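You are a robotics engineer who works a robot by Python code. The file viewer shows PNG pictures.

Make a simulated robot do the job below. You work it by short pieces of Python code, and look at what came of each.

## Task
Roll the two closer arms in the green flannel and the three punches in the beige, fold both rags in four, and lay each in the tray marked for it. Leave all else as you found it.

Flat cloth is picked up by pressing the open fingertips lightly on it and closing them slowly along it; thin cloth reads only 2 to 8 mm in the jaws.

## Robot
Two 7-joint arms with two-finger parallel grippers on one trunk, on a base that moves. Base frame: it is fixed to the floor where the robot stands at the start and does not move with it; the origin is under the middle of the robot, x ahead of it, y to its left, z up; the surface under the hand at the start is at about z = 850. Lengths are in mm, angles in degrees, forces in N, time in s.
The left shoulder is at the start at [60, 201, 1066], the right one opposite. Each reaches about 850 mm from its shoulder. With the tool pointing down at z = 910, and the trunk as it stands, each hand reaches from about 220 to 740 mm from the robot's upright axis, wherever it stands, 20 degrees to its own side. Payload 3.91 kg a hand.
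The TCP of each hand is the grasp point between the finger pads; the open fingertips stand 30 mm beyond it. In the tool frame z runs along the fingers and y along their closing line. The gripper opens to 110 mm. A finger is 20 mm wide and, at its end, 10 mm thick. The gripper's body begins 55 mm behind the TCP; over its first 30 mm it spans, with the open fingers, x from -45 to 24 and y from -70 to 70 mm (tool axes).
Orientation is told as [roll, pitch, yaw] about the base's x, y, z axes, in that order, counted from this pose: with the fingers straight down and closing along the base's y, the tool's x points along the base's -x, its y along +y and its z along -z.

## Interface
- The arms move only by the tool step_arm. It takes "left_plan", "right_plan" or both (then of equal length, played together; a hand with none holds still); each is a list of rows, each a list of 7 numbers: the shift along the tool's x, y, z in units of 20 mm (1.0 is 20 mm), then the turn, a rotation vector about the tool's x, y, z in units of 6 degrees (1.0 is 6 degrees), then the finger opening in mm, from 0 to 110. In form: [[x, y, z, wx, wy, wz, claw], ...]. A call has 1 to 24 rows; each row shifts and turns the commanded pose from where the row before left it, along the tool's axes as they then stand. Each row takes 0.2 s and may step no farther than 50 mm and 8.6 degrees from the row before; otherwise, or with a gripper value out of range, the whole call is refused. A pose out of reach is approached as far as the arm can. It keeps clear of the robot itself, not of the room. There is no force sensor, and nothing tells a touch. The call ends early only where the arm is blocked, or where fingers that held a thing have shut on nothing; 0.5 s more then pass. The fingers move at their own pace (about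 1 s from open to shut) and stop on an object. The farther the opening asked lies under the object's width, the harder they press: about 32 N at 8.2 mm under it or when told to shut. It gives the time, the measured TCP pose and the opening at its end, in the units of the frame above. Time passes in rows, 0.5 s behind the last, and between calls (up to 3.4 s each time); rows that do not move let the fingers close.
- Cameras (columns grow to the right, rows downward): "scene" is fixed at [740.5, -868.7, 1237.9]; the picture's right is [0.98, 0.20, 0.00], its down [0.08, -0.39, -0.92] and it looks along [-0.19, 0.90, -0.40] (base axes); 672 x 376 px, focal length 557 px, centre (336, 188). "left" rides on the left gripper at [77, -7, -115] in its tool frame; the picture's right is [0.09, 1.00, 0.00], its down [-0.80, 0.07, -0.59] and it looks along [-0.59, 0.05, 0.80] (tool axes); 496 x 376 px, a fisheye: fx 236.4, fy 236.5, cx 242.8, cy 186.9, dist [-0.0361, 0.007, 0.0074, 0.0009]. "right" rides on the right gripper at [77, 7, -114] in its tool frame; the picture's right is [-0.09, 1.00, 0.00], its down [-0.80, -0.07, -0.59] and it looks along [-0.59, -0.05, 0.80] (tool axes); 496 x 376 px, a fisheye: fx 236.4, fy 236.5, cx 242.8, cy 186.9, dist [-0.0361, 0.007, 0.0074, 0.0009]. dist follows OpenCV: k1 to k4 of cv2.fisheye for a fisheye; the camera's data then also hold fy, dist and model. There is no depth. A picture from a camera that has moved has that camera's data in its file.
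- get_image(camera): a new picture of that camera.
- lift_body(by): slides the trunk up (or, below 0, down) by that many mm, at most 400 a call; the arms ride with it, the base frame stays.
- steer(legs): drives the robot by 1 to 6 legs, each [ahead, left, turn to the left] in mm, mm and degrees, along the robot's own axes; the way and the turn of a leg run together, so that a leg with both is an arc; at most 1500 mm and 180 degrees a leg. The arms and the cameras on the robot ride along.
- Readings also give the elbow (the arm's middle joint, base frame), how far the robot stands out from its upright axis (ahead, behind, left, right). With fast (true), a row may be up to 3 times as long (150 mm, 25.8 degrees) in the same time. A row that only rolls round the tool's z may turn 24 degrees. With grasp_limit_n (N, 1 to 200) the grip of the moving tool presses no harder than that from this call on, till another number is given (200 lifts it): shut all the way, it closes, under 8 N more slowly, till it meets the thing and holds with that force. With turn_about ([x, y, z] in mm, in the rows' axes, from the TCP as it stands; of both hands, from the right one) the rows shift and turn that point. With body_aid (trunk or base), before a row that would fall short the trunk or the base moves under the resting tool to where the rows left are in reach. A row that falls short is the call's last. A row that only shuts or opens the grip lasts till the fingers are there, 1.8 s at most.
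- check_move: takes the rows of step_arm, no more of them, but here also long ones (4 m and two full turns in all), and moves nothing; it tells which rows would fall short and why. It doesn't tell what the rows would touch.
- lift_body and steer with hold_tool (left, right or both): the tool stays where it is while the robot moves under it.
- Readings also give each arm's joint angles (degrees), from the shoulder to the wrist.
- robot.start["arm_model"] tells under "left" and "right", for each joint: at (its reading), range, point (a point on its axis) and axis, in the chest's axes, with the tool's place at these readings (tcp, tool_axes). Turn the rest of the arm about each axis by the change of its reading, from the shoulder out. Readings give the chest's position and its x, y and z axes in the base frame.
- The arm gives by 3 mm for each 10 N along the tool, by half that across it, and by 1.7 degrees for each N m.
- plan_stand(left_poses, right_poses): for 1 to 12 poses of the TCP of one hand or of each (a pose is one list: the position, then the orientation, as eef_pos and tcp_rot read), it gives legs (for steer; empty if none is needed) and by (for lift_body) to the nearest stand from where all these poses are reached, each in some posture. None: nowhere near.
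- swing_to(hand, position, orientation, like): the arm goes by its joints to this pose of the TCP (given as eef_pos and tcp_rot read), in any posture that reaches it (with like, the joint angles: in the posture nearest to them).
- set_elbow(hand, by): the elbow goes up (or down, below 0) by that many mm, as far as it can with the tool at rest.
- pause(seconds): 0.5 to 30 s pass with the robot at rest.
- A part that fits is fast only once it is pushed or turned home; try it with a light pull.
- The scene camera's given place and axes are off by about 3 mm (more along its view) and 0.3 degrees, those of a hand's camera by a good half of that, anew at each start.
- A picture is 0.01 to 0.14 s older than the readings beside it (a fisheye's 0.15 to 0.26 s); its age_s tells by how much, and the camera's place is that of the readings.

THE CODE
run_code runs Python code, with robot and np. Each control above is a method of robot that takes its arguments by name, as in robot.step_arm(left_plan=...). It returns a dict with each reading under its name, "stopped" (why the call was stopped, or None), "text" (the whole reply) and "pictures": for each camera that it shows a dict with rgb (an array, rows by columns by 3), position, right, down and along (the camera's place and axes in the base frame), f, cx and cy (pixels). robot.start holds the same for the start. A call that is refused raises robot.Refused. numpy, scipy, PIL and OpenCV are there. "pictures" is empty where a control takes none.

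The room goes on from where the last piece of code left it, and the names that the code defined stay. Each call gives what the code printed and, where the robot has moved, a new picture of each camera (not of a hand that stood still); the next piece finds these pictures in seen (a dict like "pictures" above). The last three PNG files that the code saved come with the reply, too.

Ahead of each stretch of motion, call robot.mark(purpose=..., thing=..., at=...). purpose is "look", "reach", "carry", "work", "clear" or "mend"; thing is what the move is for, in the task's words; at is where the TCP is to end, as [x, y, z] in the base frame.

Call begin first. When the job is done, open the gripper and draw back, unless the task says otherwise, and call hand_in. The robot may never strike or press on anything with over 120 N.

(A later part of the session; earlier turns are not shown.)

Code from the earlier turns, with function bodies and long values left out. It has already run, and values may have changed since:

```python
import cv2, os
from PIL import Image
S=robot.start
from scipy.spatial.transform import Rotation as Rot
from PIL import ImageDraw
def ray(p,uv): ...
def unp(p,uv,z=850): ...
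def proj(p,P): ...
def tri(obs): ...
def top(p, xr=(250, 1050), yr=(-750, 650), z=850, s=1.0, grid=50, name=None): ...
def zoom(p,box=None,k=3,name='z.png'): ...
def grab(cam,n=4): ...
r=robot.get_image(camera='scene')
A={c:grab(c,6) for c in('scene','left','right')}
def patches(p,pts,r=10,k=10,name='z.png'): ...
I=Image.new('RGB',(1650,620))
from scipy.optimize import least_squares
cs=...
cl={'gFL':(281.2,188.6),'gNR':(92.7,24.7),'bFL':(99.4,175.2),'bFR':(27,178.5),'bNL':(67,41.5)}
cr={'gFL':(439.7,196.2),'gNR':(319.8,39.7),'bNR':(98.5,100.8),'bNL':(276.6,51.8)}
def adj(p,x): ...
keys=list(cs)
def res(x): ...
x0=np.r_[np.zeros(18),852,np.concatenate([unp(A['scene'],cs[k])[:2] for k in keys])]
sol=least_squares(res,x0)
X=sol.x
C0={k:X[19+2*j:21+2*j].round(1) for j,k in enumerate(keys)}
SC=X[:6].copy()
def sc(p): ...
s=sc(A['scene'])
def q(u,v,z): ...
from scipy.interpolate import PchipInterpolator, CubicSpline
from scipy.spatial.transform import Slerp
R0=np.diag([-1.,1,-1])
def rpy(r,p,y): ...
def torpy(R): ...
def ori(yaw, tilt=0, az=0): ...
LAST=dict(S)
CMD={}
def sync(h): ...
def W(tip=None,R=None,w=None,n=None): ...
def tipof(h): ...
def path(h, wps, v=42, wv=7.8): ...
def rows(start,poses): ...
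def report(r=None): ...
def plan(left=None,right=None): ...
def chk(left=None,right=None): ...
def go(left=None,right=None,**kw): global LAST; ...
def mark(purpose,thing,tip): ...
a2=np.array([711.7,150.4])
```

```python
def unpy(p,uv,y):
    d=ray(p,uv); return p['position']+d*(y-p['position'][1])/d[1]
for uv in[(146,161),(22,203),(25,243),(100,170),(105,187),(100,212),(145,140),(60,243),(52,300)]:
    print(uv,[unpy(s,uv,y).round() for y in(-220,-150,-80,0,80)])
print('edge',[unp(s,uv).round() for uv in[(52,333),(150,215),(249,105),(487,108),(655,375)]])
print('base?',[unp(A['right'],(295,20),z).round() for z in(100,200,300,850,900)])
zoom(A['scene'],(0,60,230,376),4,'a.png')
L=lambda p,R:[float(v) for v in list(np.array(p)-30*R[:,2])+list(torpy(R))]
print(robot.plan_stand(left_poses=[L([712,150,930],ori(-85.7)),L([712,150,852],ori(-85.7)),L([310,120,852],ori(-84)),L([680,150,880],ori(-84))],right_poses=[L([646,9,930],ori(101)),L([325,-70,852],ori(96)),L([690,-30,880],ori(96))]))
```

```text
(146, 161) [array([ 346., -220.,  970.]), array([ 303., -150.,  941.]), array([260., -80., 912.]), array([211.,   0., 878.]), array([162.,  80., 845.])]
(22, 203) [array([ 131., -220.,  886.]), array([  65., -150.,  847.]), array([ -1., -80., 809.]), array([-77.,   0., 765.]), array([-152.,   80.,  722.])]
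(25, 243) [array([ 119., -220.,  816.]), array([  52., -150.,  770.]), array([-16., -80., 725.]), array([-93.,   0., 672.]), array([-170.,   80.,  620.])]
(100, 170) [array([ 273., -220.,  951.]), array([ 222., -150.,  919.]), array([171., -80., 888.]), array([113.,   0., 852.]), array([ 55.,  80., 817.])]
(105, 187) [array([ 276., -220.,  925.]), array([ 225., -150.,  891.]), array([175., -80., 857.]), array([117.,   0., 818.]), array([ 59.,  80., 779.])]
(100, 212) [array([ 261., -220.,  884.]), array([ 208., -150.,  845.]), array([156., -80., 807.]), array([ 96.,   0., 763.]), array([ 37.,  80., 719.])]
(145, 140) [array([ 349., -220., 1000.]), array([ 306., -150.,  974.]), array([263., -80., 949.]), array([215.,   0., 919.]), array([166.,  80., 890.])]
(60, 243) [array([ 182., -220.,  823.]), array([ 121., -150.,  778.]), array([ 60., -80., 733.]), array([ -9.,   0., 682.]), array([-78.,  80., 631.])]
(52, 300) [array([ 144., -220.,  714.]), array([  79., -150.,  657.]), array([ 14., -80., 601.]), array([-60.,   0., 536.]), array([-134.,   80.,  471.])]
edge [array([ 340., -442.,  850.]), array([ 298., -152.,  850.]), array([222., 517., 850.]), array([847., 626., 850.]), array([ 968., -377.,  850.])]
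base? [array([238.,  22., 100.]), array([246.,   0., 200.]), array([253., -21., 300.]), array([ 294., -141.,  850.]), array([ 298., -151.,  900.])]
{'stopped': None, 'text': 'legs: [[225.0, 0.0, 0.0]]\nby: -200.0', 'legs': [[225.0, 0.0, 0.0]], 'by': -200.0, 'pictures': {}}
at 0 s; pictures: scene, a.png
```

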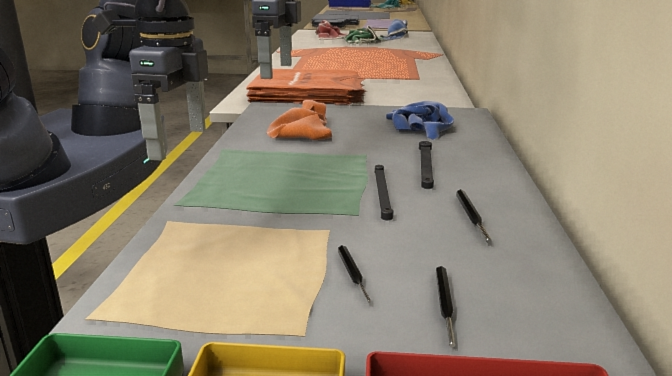

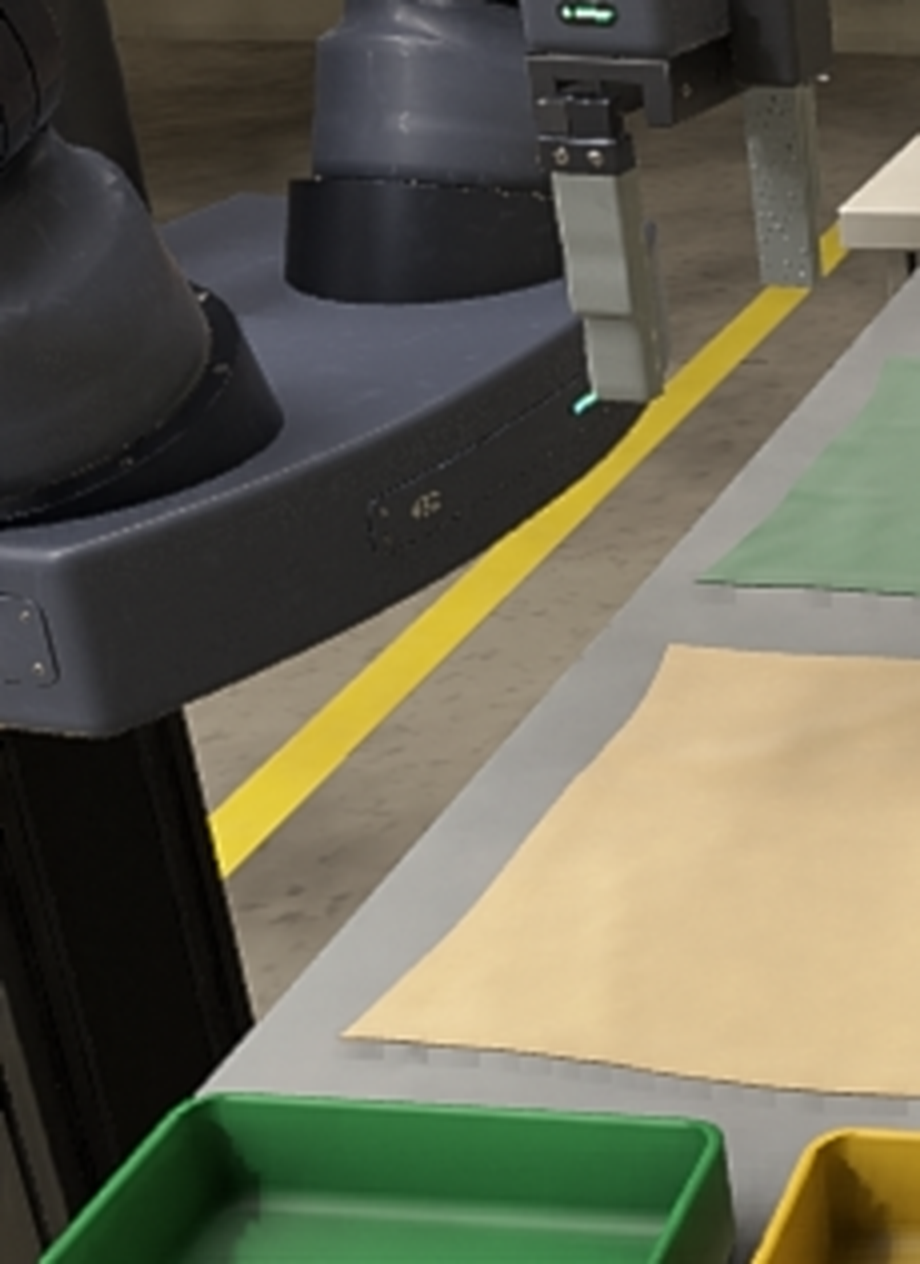

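```python
print('foot',[unp(A['right'],uv,25).round() for uv in[(400,14),(422,15),(440,15)]])
mark('reach','closer arms',[495,165,1030])
LAST=robot.steer(legs=[[66,0,6.4]]); print(LAST['text'])
sync('left');sync('right')
chk(left=[W([*a2,925],ori(-85.7),50,13),W([*a2,852]),W([520,50,900]),W([590,160,852],ori(-84)),W([315,125,900]),W([310,125,852]),W([690,160,900])])
chk(right=[W([646,9,925],ori(101.2),50,14),W([646,9,852]),W([520,50,900]),W([610,-50,852],ori(96)),W([335,-70,900]),W([330,-70,852]),W([710,-30,900])])
```

```text
foot [array([124., 611.,  25.]), array([ 93., 767.,  25.]), array([ 57., 911.,  25.])]
time: 1.4
left_eef_pos: [481.1, 170.4, 1059.3]
left_tcp_rot: [-0.1, 0.1, 6.6]
left_width: 110.0
left_joint angles: [-26.2, 22.0, -5.9, 97.9, -17.7, 68.4, 28.4]
left_elbow: [209.0, 279.0, 1380.0]
right_eef_pos: [481.2, -159.4, 1025.7]
right_tcp_rot: [0.0, 0.2, 6.6]
right_width: 110.0
right_joint angles: [-6.1, 12.7, 2.6, 110.6, -23.2, 62.0, 20.6]
right_elbow: [234.0, -285.0, 1379.0]
trunk travel left (down, up): [-510.0, 80.0]
robot x, y, heading: [65.0, 4.9, 6.4]
stands out: [480.0, 290.0, 320.0, 380.0]
chest position: [68.4, 4.2, 1065.9]
chest axes: [[0.9934, 0.1149, -0.0021], [-0.1149, 0.9934, 0.0002], [0.0021, 0.0, 1.0]]
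51 rows: every row is in reach
50 rows: every row is in reach
at 1 s; pictures: scene, right, left
```

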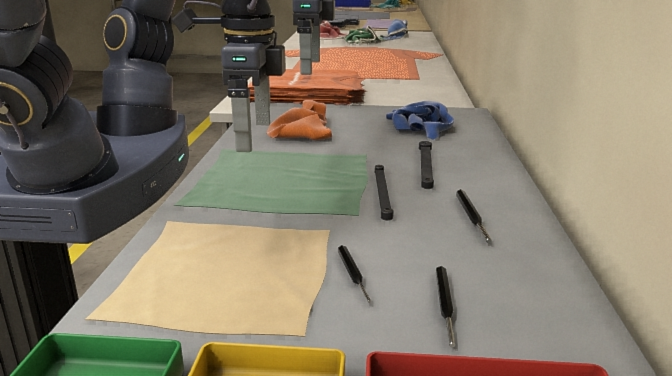

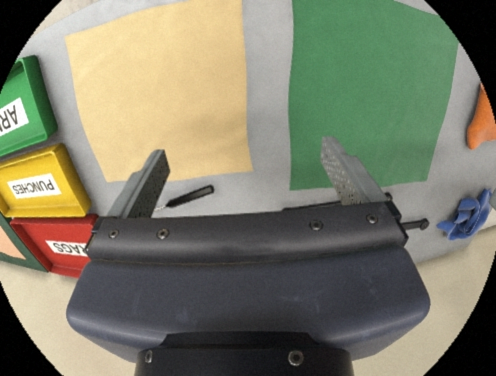

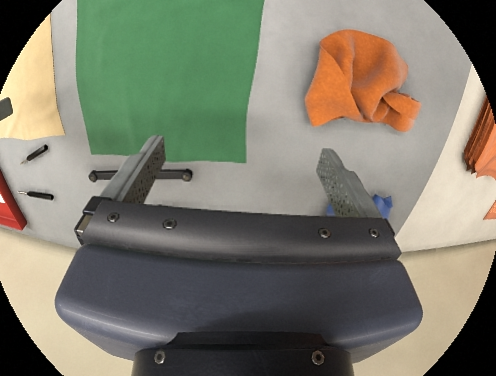

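```python
P1=dict(seen)
mark('reach','closer arms',[*a2,900])
go(left=[W([*a2,900],ori(-85.7),46,13)],right=[W([662,-75,925],ori(101.2),42,13)])
I=Image.new('RGB',(1400,1000))
PL=grab('left',3);PR=grab('right',3)
I.paste(top(PL,(560,810),(-150,350),z=862,s=2),(0,0));I.paste(top(PR,(560,810),(-150,350),z=862,s=2),(0,500));I.save('a.png')
zoom(PL,None,3,'b.png');zoom(PR,None,3,'c.png')
```

```text
t 5.3 stopped None base [64.9, 4.9, 6.4] chest [69.2, 4.2, 1066.0]
left tip [710.7 150.6 901.3] err [-1.   0.2  1.3] rot [0.2, 0.0, -85.6] w 45.6 q [-10.5, 69.0, 10.2, 39.8, -29.6, 78.3, -69.7]
right tip [660.3 -74.7 926.4] err [-1.7  0.3  1.4] rot [0.1, -0.2, 101.1] w 42.0 q [0.5, 49.5, 17.6, 70.8, -35.3, 69.6, -67.8]
at 5 s; pictures: scene, right, left, a.png, b.png, c.png
```

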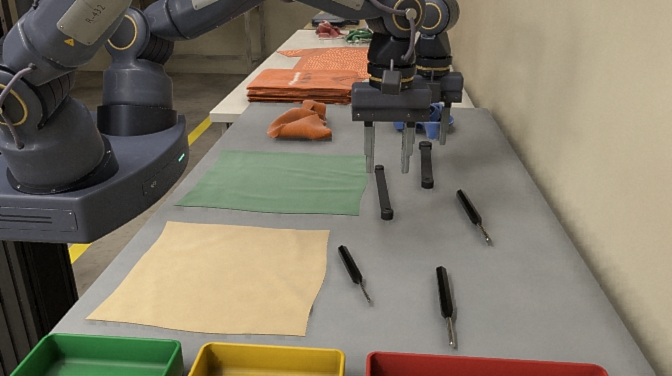

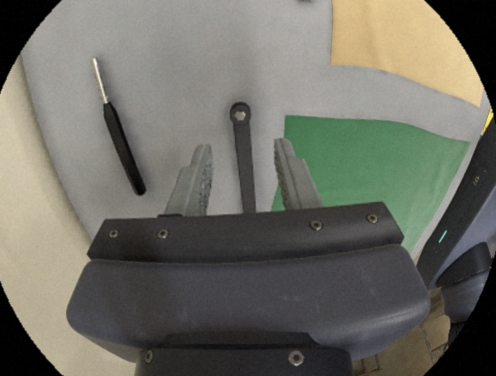

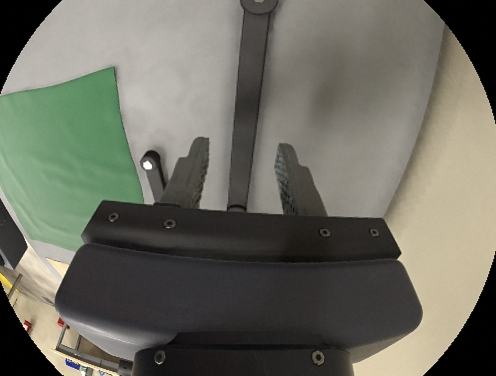

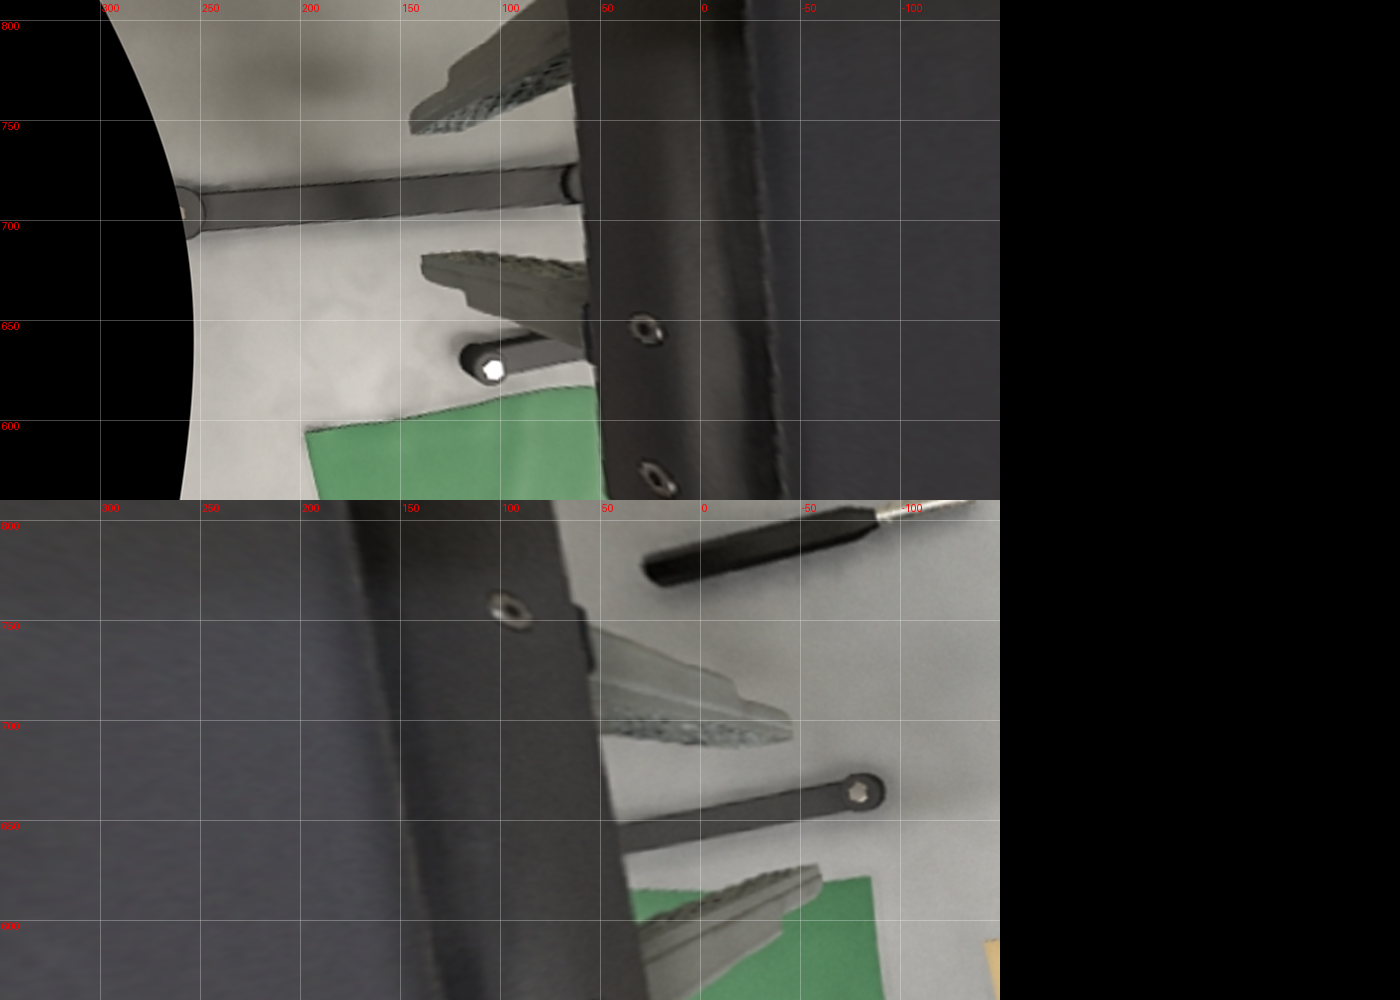

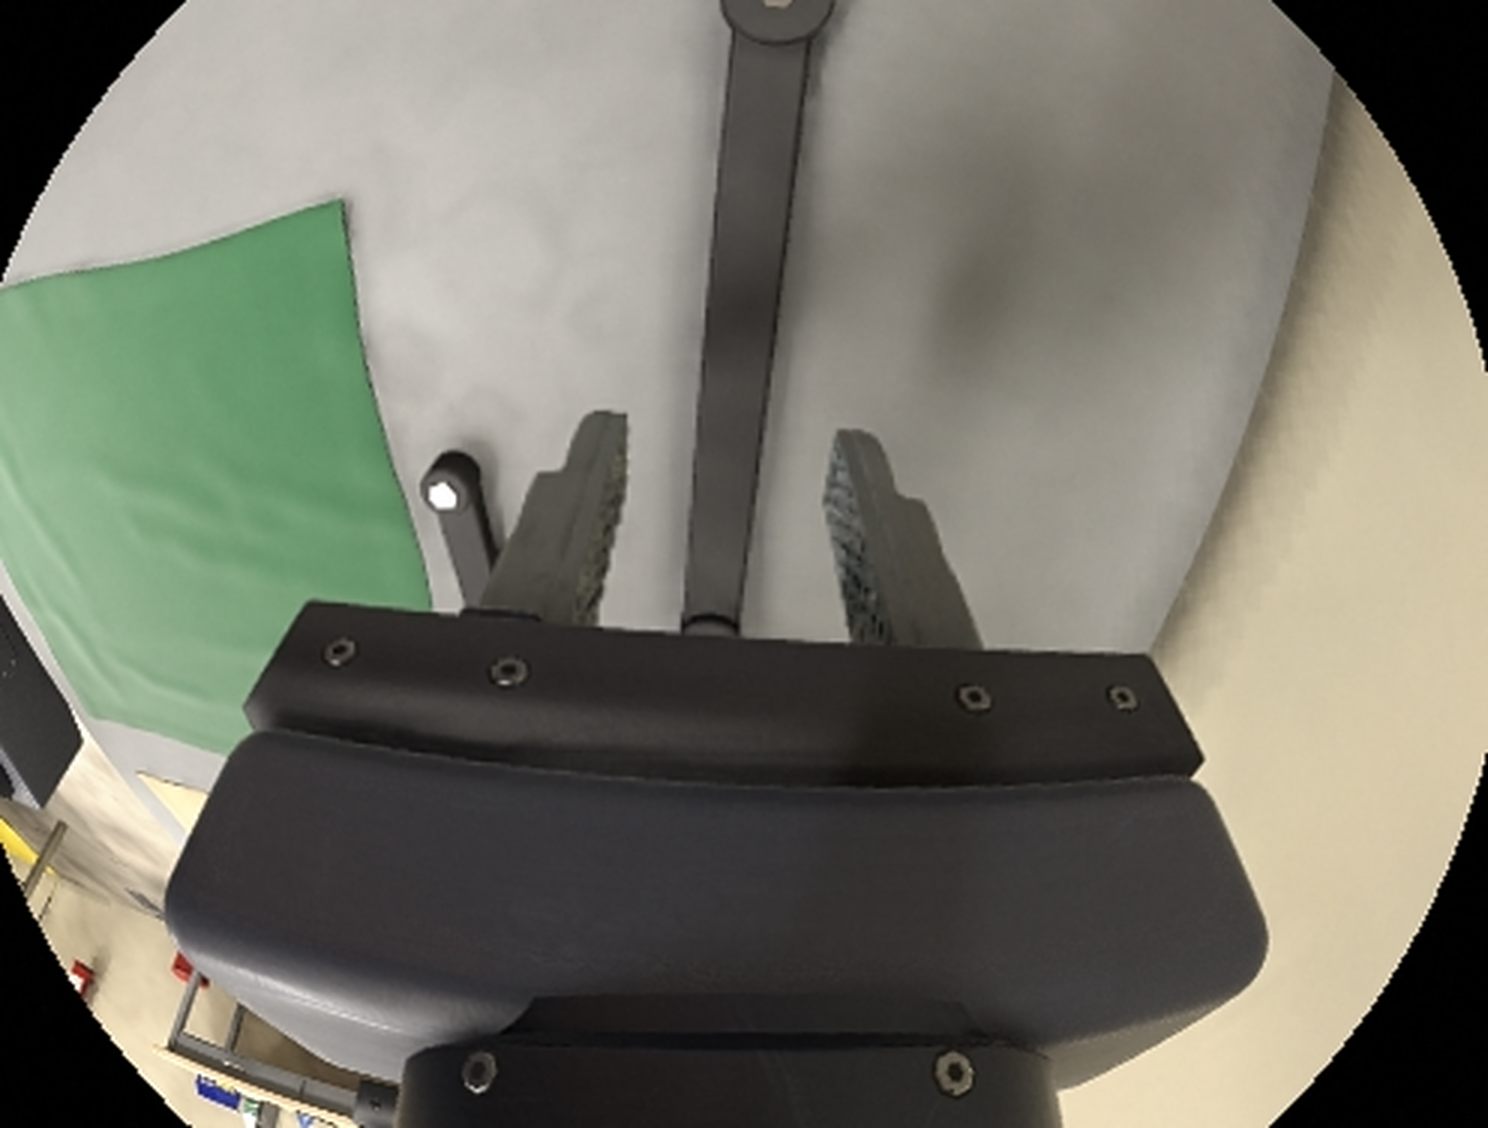

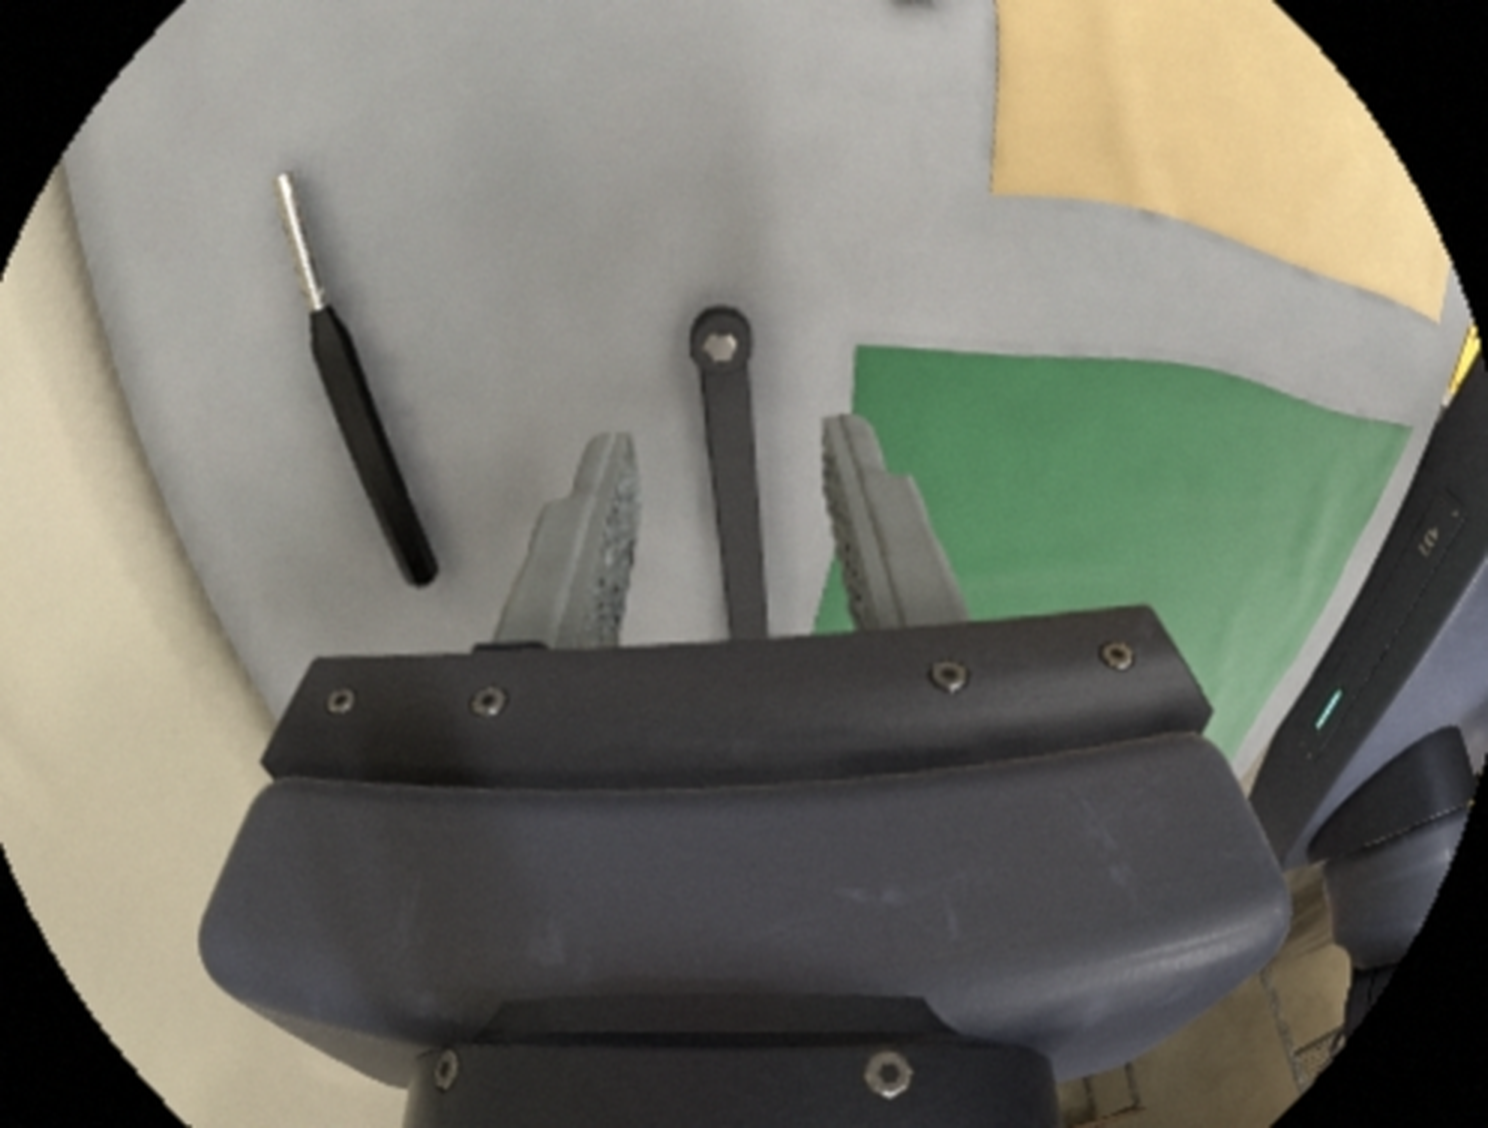

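```python
I=Image.new('RGB',(1640,820))
I.paste(patches(A['scene'],[(379,167),(387,212),(425,145),(427,182)],r=10,k=20,name=None),(0,0))
I.paste(patches(P1['left'],[(187,176),(93,176)],r=10,k=20,name=None),(0,410))
I.paste(patches(PL,[(149,162)],r=16,k=12,name=None),(820,410))
I.paste(patches(PR,[(240,113)],r=16,k=12,name=None),(1220,410));I.save('a.png')
print(tri([(PL,(146.8,164.5)),(s,(379,165.2))]))
print(tri([(PR,(239.6,115.3)),(s,(387,208.3))]))
print(tri([(PL,(257,-1)),(s,(425,142))]))
```

```text
(array([626.48807702, 105.79732843, 864.7448999 ]), [array([ 0.4, -0. ]), array([-0.2, -0.1])])
(array([664.15903265, -80.08208879, 865.257884  ]), [array([-0., -0.]), array([ 0., -0.])])
(array([702.93848434, 259.38706103, 865.32402861]), [array([0.9, 0.1]), array([-0.3, -0. ])])
at 5 s; pictures: a.png
```

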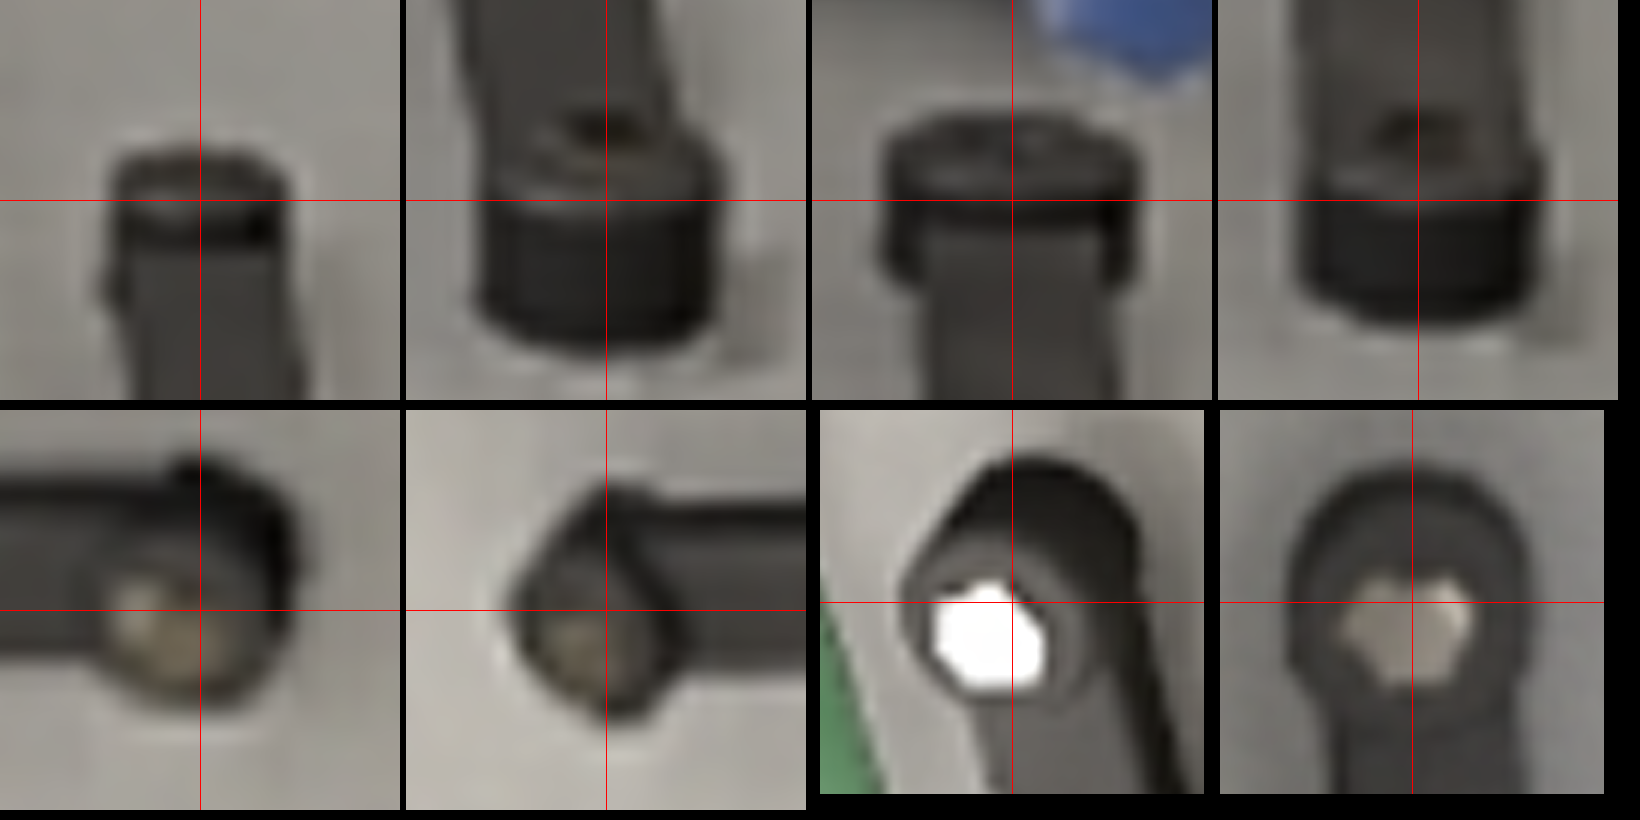

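```python
TH=6.2; ua=np.array([np.cos(np.radians(TH)),np.sin(np.radians(TH))]); ub=np.array([-ua[1],ua[0]]); GC=np.array([453.7,40.9])
def G(a,b,z): return np.r_[GC+a*ua+b*ub,z]
def toab(P,c=None): d=np.array(P)[...,:2]-(GC if c is None else c); return np.stack([d@ua,d@ub],-1)
def topab(p,c,ar=(-200,260),br=(-200,200),z=852,s=2,grid=25,name=None):
    As=np.arange(ar[1],ar[0],-1/s); Bs=np.arange(br[1],br[0],-1/s)
    Aa,Bb=np.meshgrid(As,Bs,indexing='ij'); XY=c+Aa[...,None]*ua+Bb[...,None]*ub
    uv=proj(p,np.concatenate([XY,np.full_like(Aa,z)[...,None]],-1)).astype(np.float32)
    I=Image.fromarray(cv2.remap(p['rgb'],uv[...,0],uv[...,1],cv2.INTER_CUBIC)); d=ImageDraw.Draw(I,'RGBA')
    for x in range(int(np.ceil(ar[0]/grid))*grid,int(ar[1]),grid):
        r=(ar[1]-x)*s; d.line([(0,r),(I.width,r)],fill=(255,255,255,60)); d.text((2,r),str(x),fill=(255,0,0,255))
    for y in range(int(np.ceil(br[0]/grid))*grid,int(br[1]),grid):
        cc=(br[1]-y)*s; d.line([(cc,0),(cc,I.height)],fill=(255,255,255,60)); d.text((cc+2,2),str(y),fill=(255,0,0,255))
    if name: I.save(name)
    return I
def hcat(Is,name):
    I=Image.new('RGB',(sum(i.width for i in Is),max(i.height for i in Is))); x=0
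    for i in Is: I.paste(i,(x,0)); x+=i.width
    if name: I.save(name)
    return I
hcat([topab(A['left'],GC),topab(P1['right'],GC)],'a.png')
sync('left')
mark('reach','larger closer arm',[711,156,851.5])
go(left=[W([711,156,851.5],None,36,4)])
go(left=[W(w=0,n=1)])
```

```text
t 6.4 stopped None base [64.9, 4.9, 6.4] chest [69.2, 4.2, 1066.0]
left tip [710.4 156.2 851.1] err [-0.6  0.2 -0.4] rot [-0.1, 0.1, -85.6] w 35.6 q [-8.6, 72.4, 9.5, 41.6, -30.1, 73.1, -69.7]
right tip [660.4 -74.7 926.3] err [-1.6  0.3  1.3] rot [0.1, -0.2, 101.1] w 42.0 q [0.5, 49.5, 17.6, 70.8, -35.3, 69.6, -67.8]
t 7.4 stopped None base [64.9, 4.9, 6.4] chest [69.2, 4.2, 1066.0]
left tip [710.9 155.9 851.5] err [-0.1 -0.1  0. ] rot [-0.1, 0.1, -85.6] w 19.7 q [-8.7, 72.5, 9.5, 41.2, -30.1, 73.3, -69.8]
right tip [660.4 -74.7 926.3] err [-1.6  0.3  1.3] rot [0.1, -0.2, 101.1] w 42.0 q [0.5, 49.5, 17.6, 70.8, -35.3, 69.6, -67.8]
at 7 s; pictures: scene, left, a.png
```

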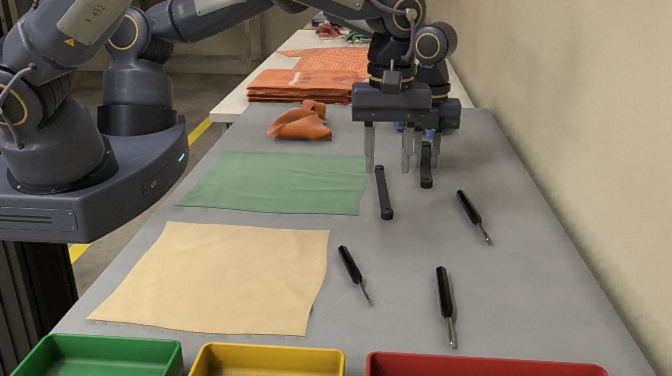

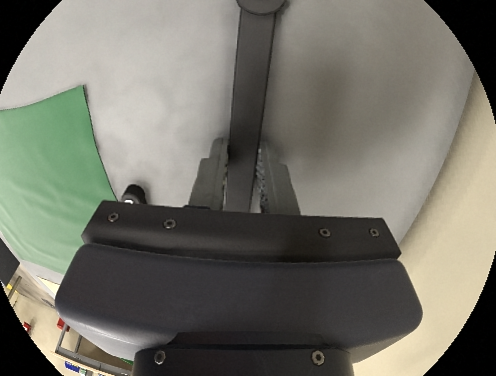

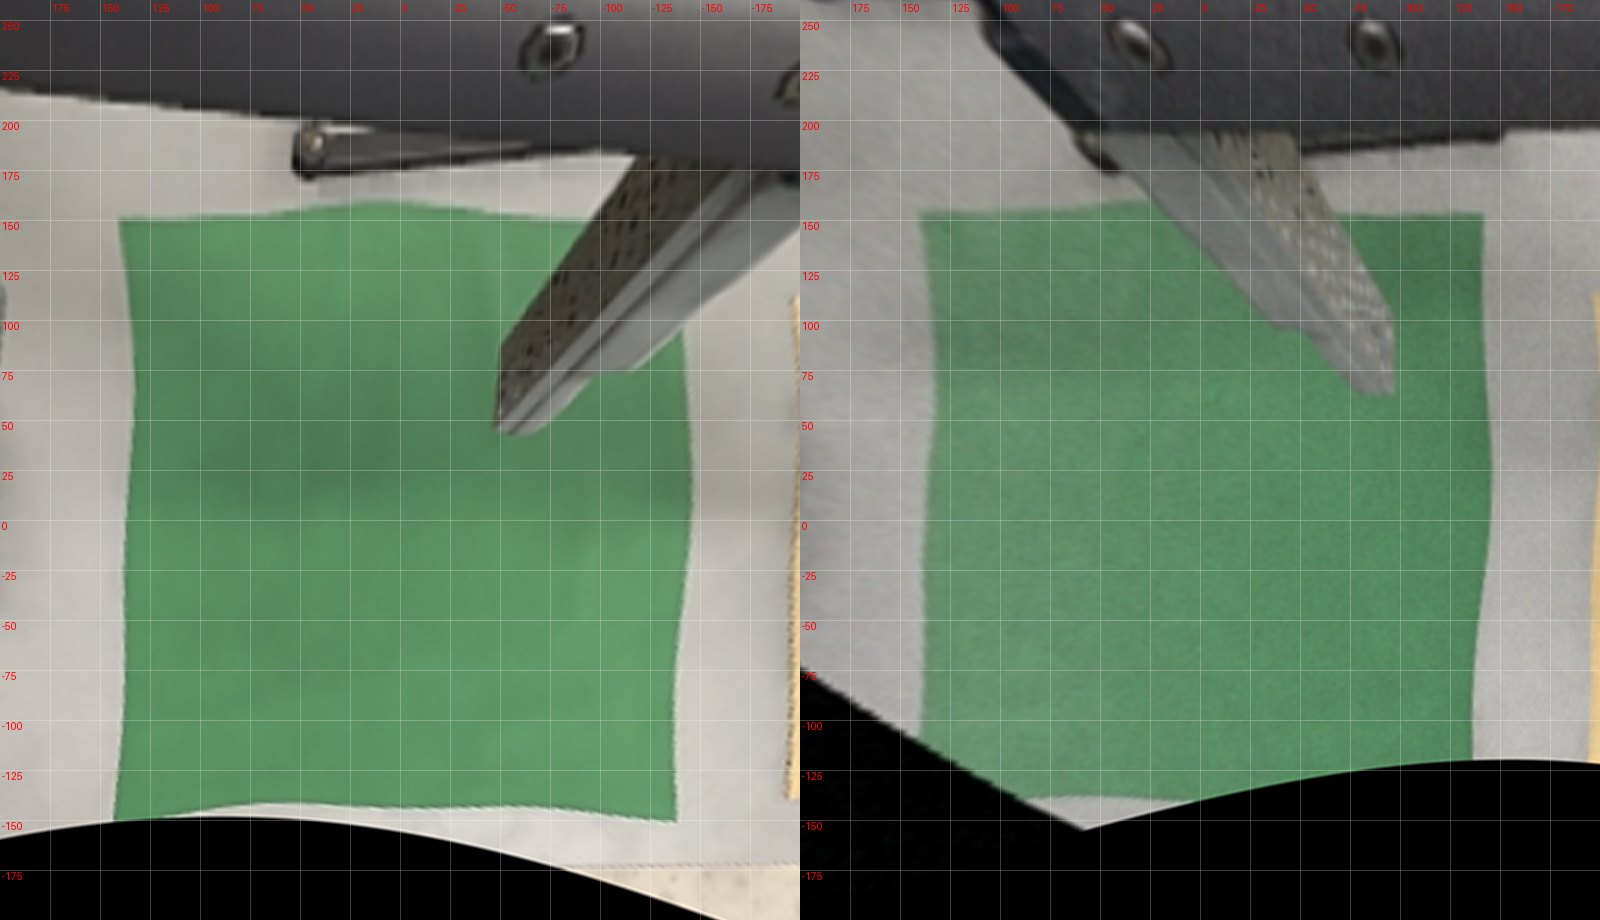

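```python
YL=TH-90; YR=TH+90
mark('carry','larger closer arm',G(64,-3,854.5))
go(left=[W([695,153,893],None,0,3),W([560,95,895],ori(YL),0,5),W(G(64,-3,872),None,0,3),W(G(64,-3,854.5),None,0,3)])
zoom(grab('left',2),None,2,'a.png')
```

```text
t 10.7 stopped None base [64.9, 4.9, 6.4] chest [68.9, 4.0, 1065.9]
left tip [517.2  44.8 855.3] err [-0.5 -0.1  0.8] rot [-0.3, -0.2, -83.8] w 19.7 q [-22.6, 52.1, 7.6, 93.6, -31.7, 48.9, -38.5]
right tip [660.4 -74.8 926.3] err [-1.6  0.2  1.3] rot [0.1, -0.2, 101.1] w 42.0 q [0.5, 49.6, 17.6, 70.7, -35.3, 69.6, -67.8]
at 11 s; pictures: scene, left, a.png
```

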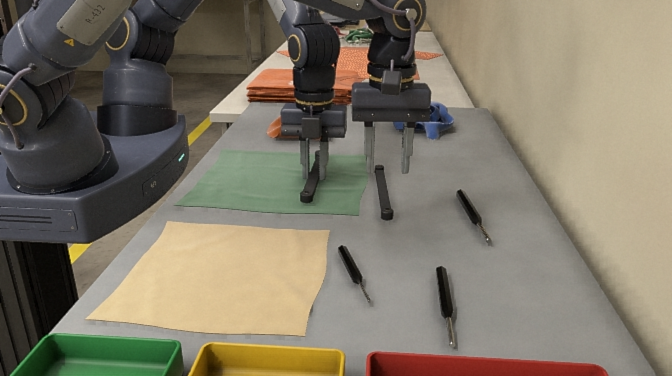

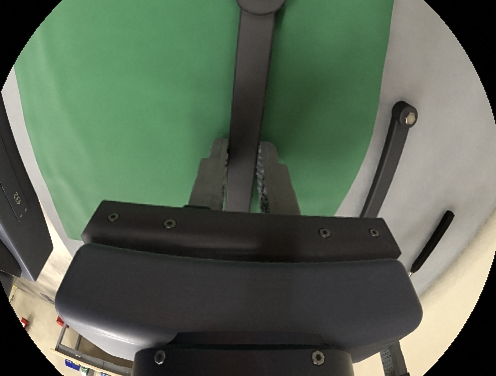

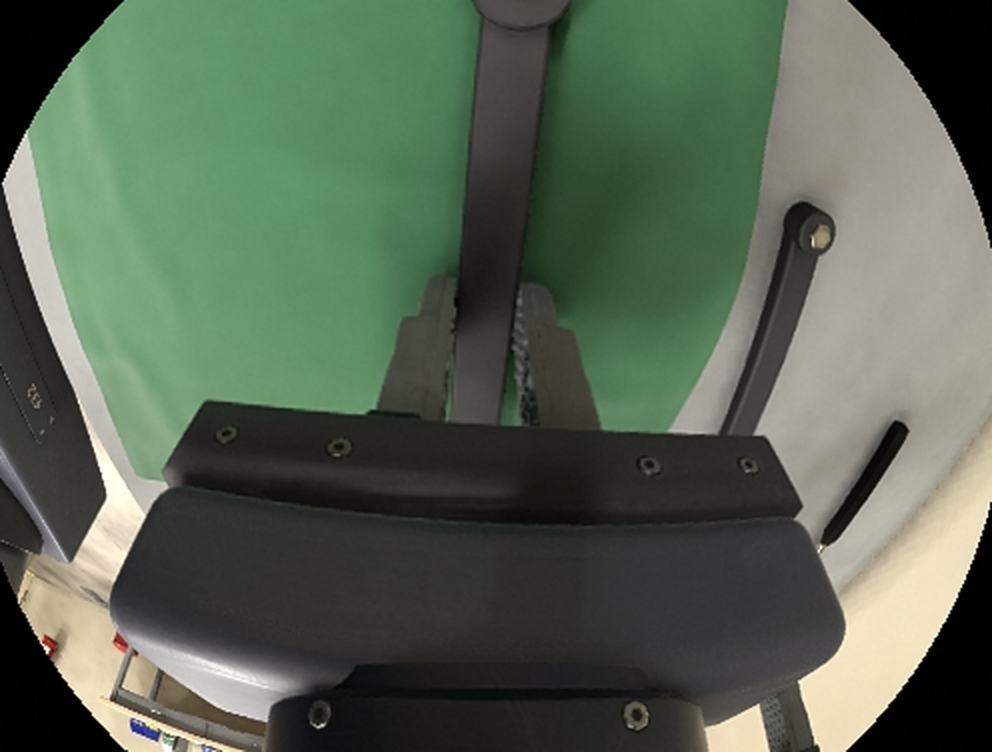

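```python
mark('clear','larger closer arm',G(130,150,915))
go(left=[W(G(64,-3,853.5),None,30,2)])
sync('right')
mark('reach','smaller closer arm',[645.3,12.9,851.5])
go(left=[W(G(66,5,890),None,32,2),W(G(125,150,915),None,36,5)],
   right=[W(n=4),W([646,8,885],ori(101.5),34,4),W([645.5,12.9,851.5],None,30,3)])
go(right=[W(w=0,n=1)])
```

```text
t 11.4 stopped None base [64.9, 4.9, 6.4] chest [68.7, 4.0, 1066.0]
left tip [517.1  45.2 855. ] err [-0.5  0.4  1.5] rot [0.2, -0.2, -83.9] w 29.7 q [-22.8, 52.0, 7.3, 94.0, -32.1, 48.4, -38.2]
right tip [660.3 -74.9 926.2] err [-1.7  0.1  1.2] rot [0.1, -0.2, 101.1] w 42.0 q [0.5, 49.6, 17.6, 70.6, -35.3, 69.6, -67.8]
t 14.1 stopped None base [64.9, 4.9, 6.4] chest [68.8, 4.7, 1066.0]
left tip [561.5 204.2 915.4] err [-0.3  0.7  0.4] rot [0.0, -0.2, -83.9] w 35.8 q [-5.0, 40.5, 8.3, 89.0, -29.5, 58.5, -61.6]
right tip [645.1  12.9 851.5] err [-0.4 -0.   0. ] rot [-0.2, 0.3, 101.8] w 30.0 q [-7.3, 60.7, 15.2, 69.9, -38.0, 61.9, -58.0]
t 15.1 stopped None base [64.9, 4.9, 6.4] chest [68.8, 4.7, 1066.0]
left tip [561.6 204.1 915.4] err [-0.2  0.6  0.4] rot [0.0, -0.2, -83.9] w 35.8 q [-5.0, 40.5, 8.3, 89.0, -29.5, 58.5, -61.6]
right tip [645.2  13.  851.8] err [-0.3  0.1  0.3] rot [-0.2, 0.3, 101.8] w 15.6 q [-7.3, 60.7, 15.2, 69.9, -37.9, 62.0, -58.0]
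at 15 s; pictures: scene, right, left
```

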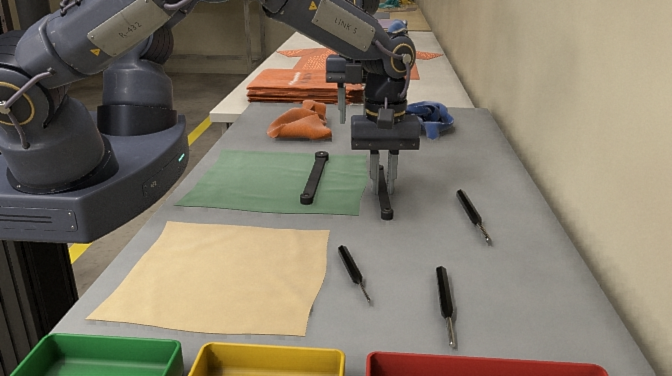

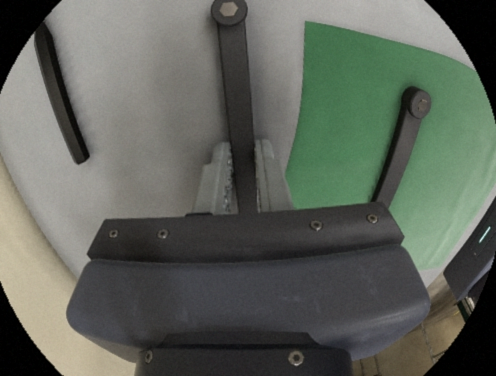

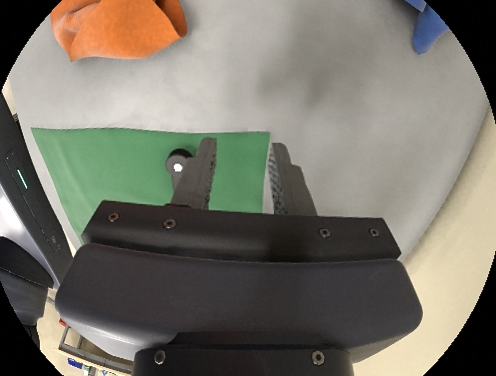

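```python
print(toab(unp(seen['left'],(177.7,167.5),868)),toab(unp(seen['right'],(423.5,102),868)))
mark('carry','smaller closer arm',G(33,-3,854))
go(right=[W([632,15,892],None,0,3),W(G(36,-3,890),ori(YR+0.3),0,5),W(G(33,-3,872),None,0,2),W(G(33,-3,853.5),None,0,3)])
hcat([zoom(grab('right',2),(120,0,380,230),3.5),zoom(grab('left',2),(60,80,320,230),3.5)],'a.png')
```

```text
[ 64.58217787 103.71757503] [  64.5376398 -104.0120591]
t 18.1 stopped None base [64.9, 4.9, 6.4] chest [68.5, 4.8, 1066.6]
left tip [561.5 204.2 915.4] err [-0.3  0.7  0.4] rot [0.0, -0.2, -83.9] w 35.8 q [-5.0, 40.6, 8.3, 89.0, -29.5, 58.4, -61.6]
right tip [486.4  41.3 852.8] err [-0.4 -0.2 -0.7] rot [-0.2, 0.3, 96.7] w 15.6 q [-17.1, 48.8, 13.9, 102.6, -40.7, 47.1, -30.1]
at 18 s; pictures: scene, right, z.png, a.png
```

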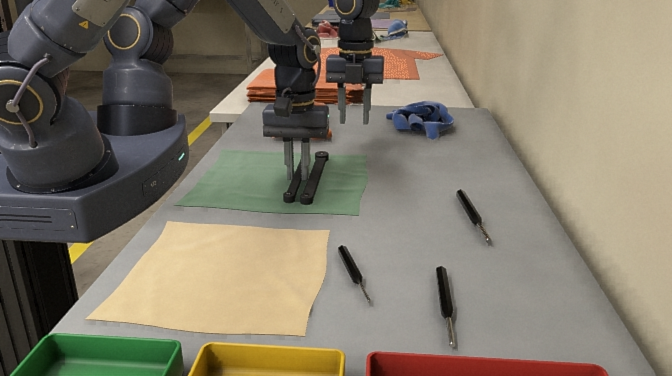

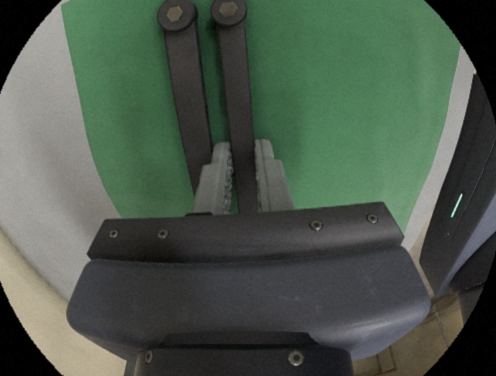

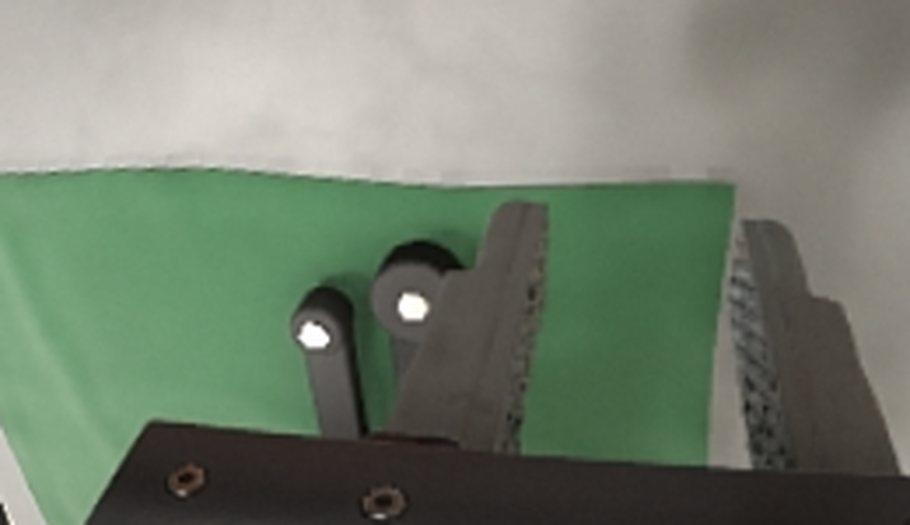

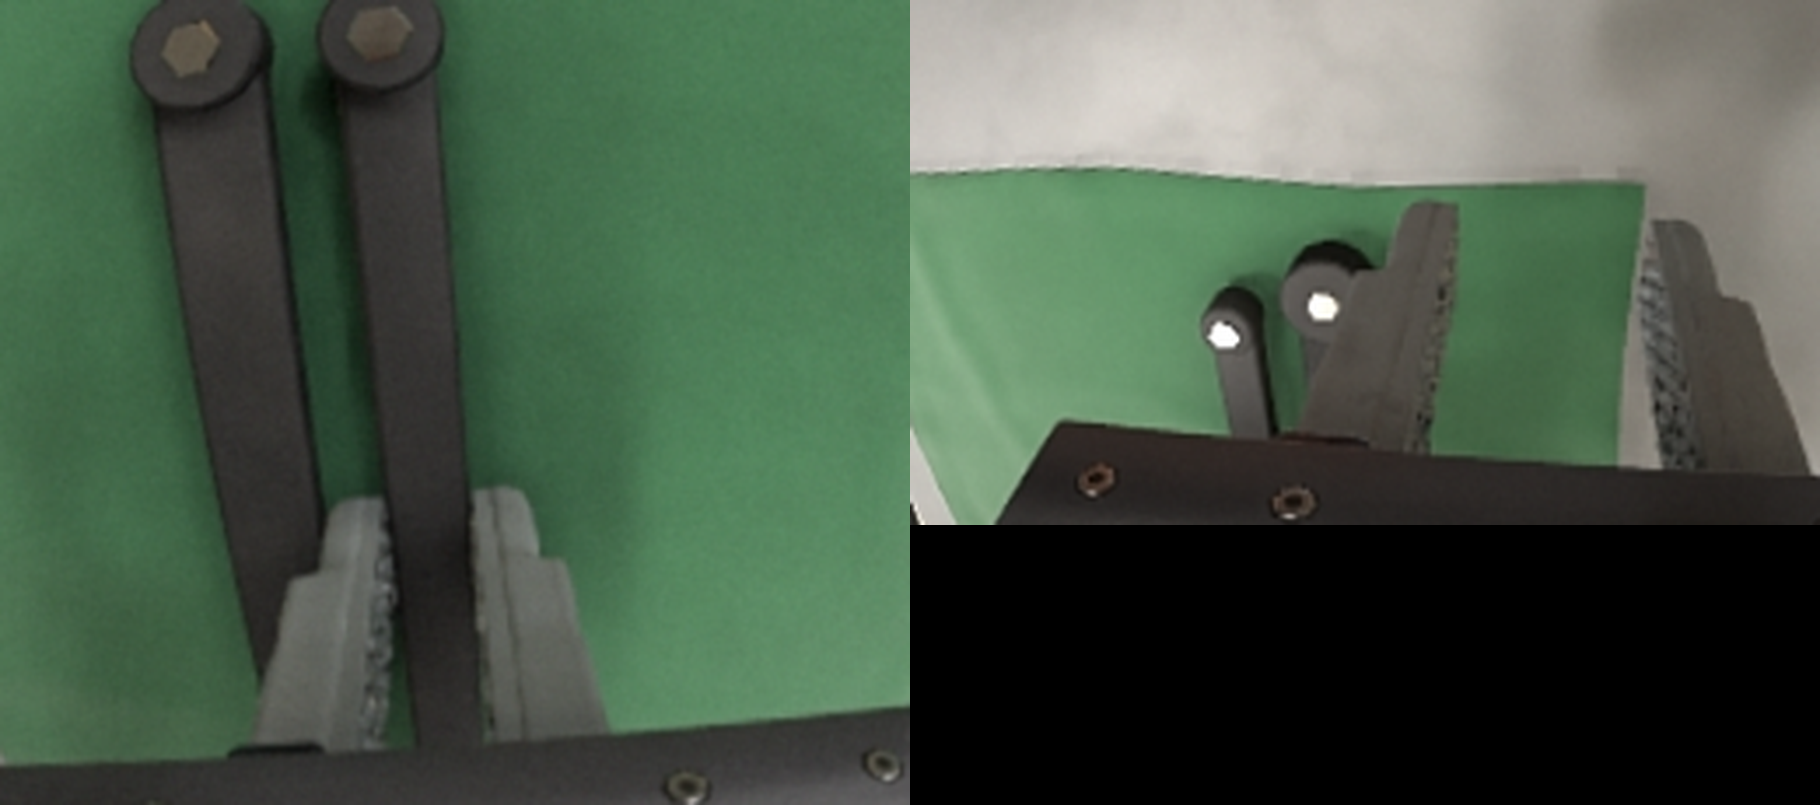

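```python
mark('clear','smaller closer arm',G(35,-8,885))
go(right=[W(w=20,n=1)])
sync('left');sync('right')
mark('reach','green flannel',G(132,-100,849.5))
go(left=[W(n=2),W(G(132,100,875),ori(YL),26,5),W(G(132,98,856),None,26,2),W(G(132,98,849.5),None,26,2)],
   right=[W(G(33,-4,884),None,20,2),W(G(128,-96,880),ori(YR),26,5),W(G(132,-100,856),None,26,2),W(G(132,-100,849.5),None,26,2)])
def views(box=(110,40,390,240),k=3.2,sbox=None,sk=5):
    global PL,PR,PS
    PL=grab('left',2);PR=grab('right',2);PS=sc(grab('scene',2))
    hcat([zoom(PL,box,k,'/tmp/z.png'),zoom(PR,box,k,'/tmp/z.png')],'a.png')
    if sbox: zoom(PS,sbox,sk,'b.png')
views()
```

```text
t 19.5 stopped None base [64.9, 4.9, 6.4] chest [68.4, 4.8, 1066.6]
left tip [561.5 204.2 915.4] err [-0.3  0.7  0.4] rot [0.0, -0.2, -83.9] w 35.8 q [-5.0, 40.7, 8.3, 88.9, -29.5, 58.4, -61.6]
right tip [486.5  41.  852.6] err [-0.3 -0.5 -0.9] rot [-0.2, 0.3, 96.7] w 19.6 q [-17.1, 48.8, 13.9, 102.6, -40.7, 47.1, -30.2]
t 22.7 stopped None base [64.9, 4.9, 6.4] chest [67.7, 4.3, 1066.6]
left tip [575.  152.3 851.9] err [ 0.6 -0.3  2.4] rot [0.0, 0.3, -83.9] w 25.6 q [-9.7, 51.6, 6.5, 86.1, -32.1, 52.2, -54.5]
right tip [596.7 -44.5 851.5] err [ 1.  -0.2  2. ] rot [-0.2, -0.2, 96.2] w 25.3 q [-2.3, 50.6, 13.7, 87.8, -38.6, 53.4, -51.7]
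at 23 s; pictures: scene, right, left, z.png, a.png
```

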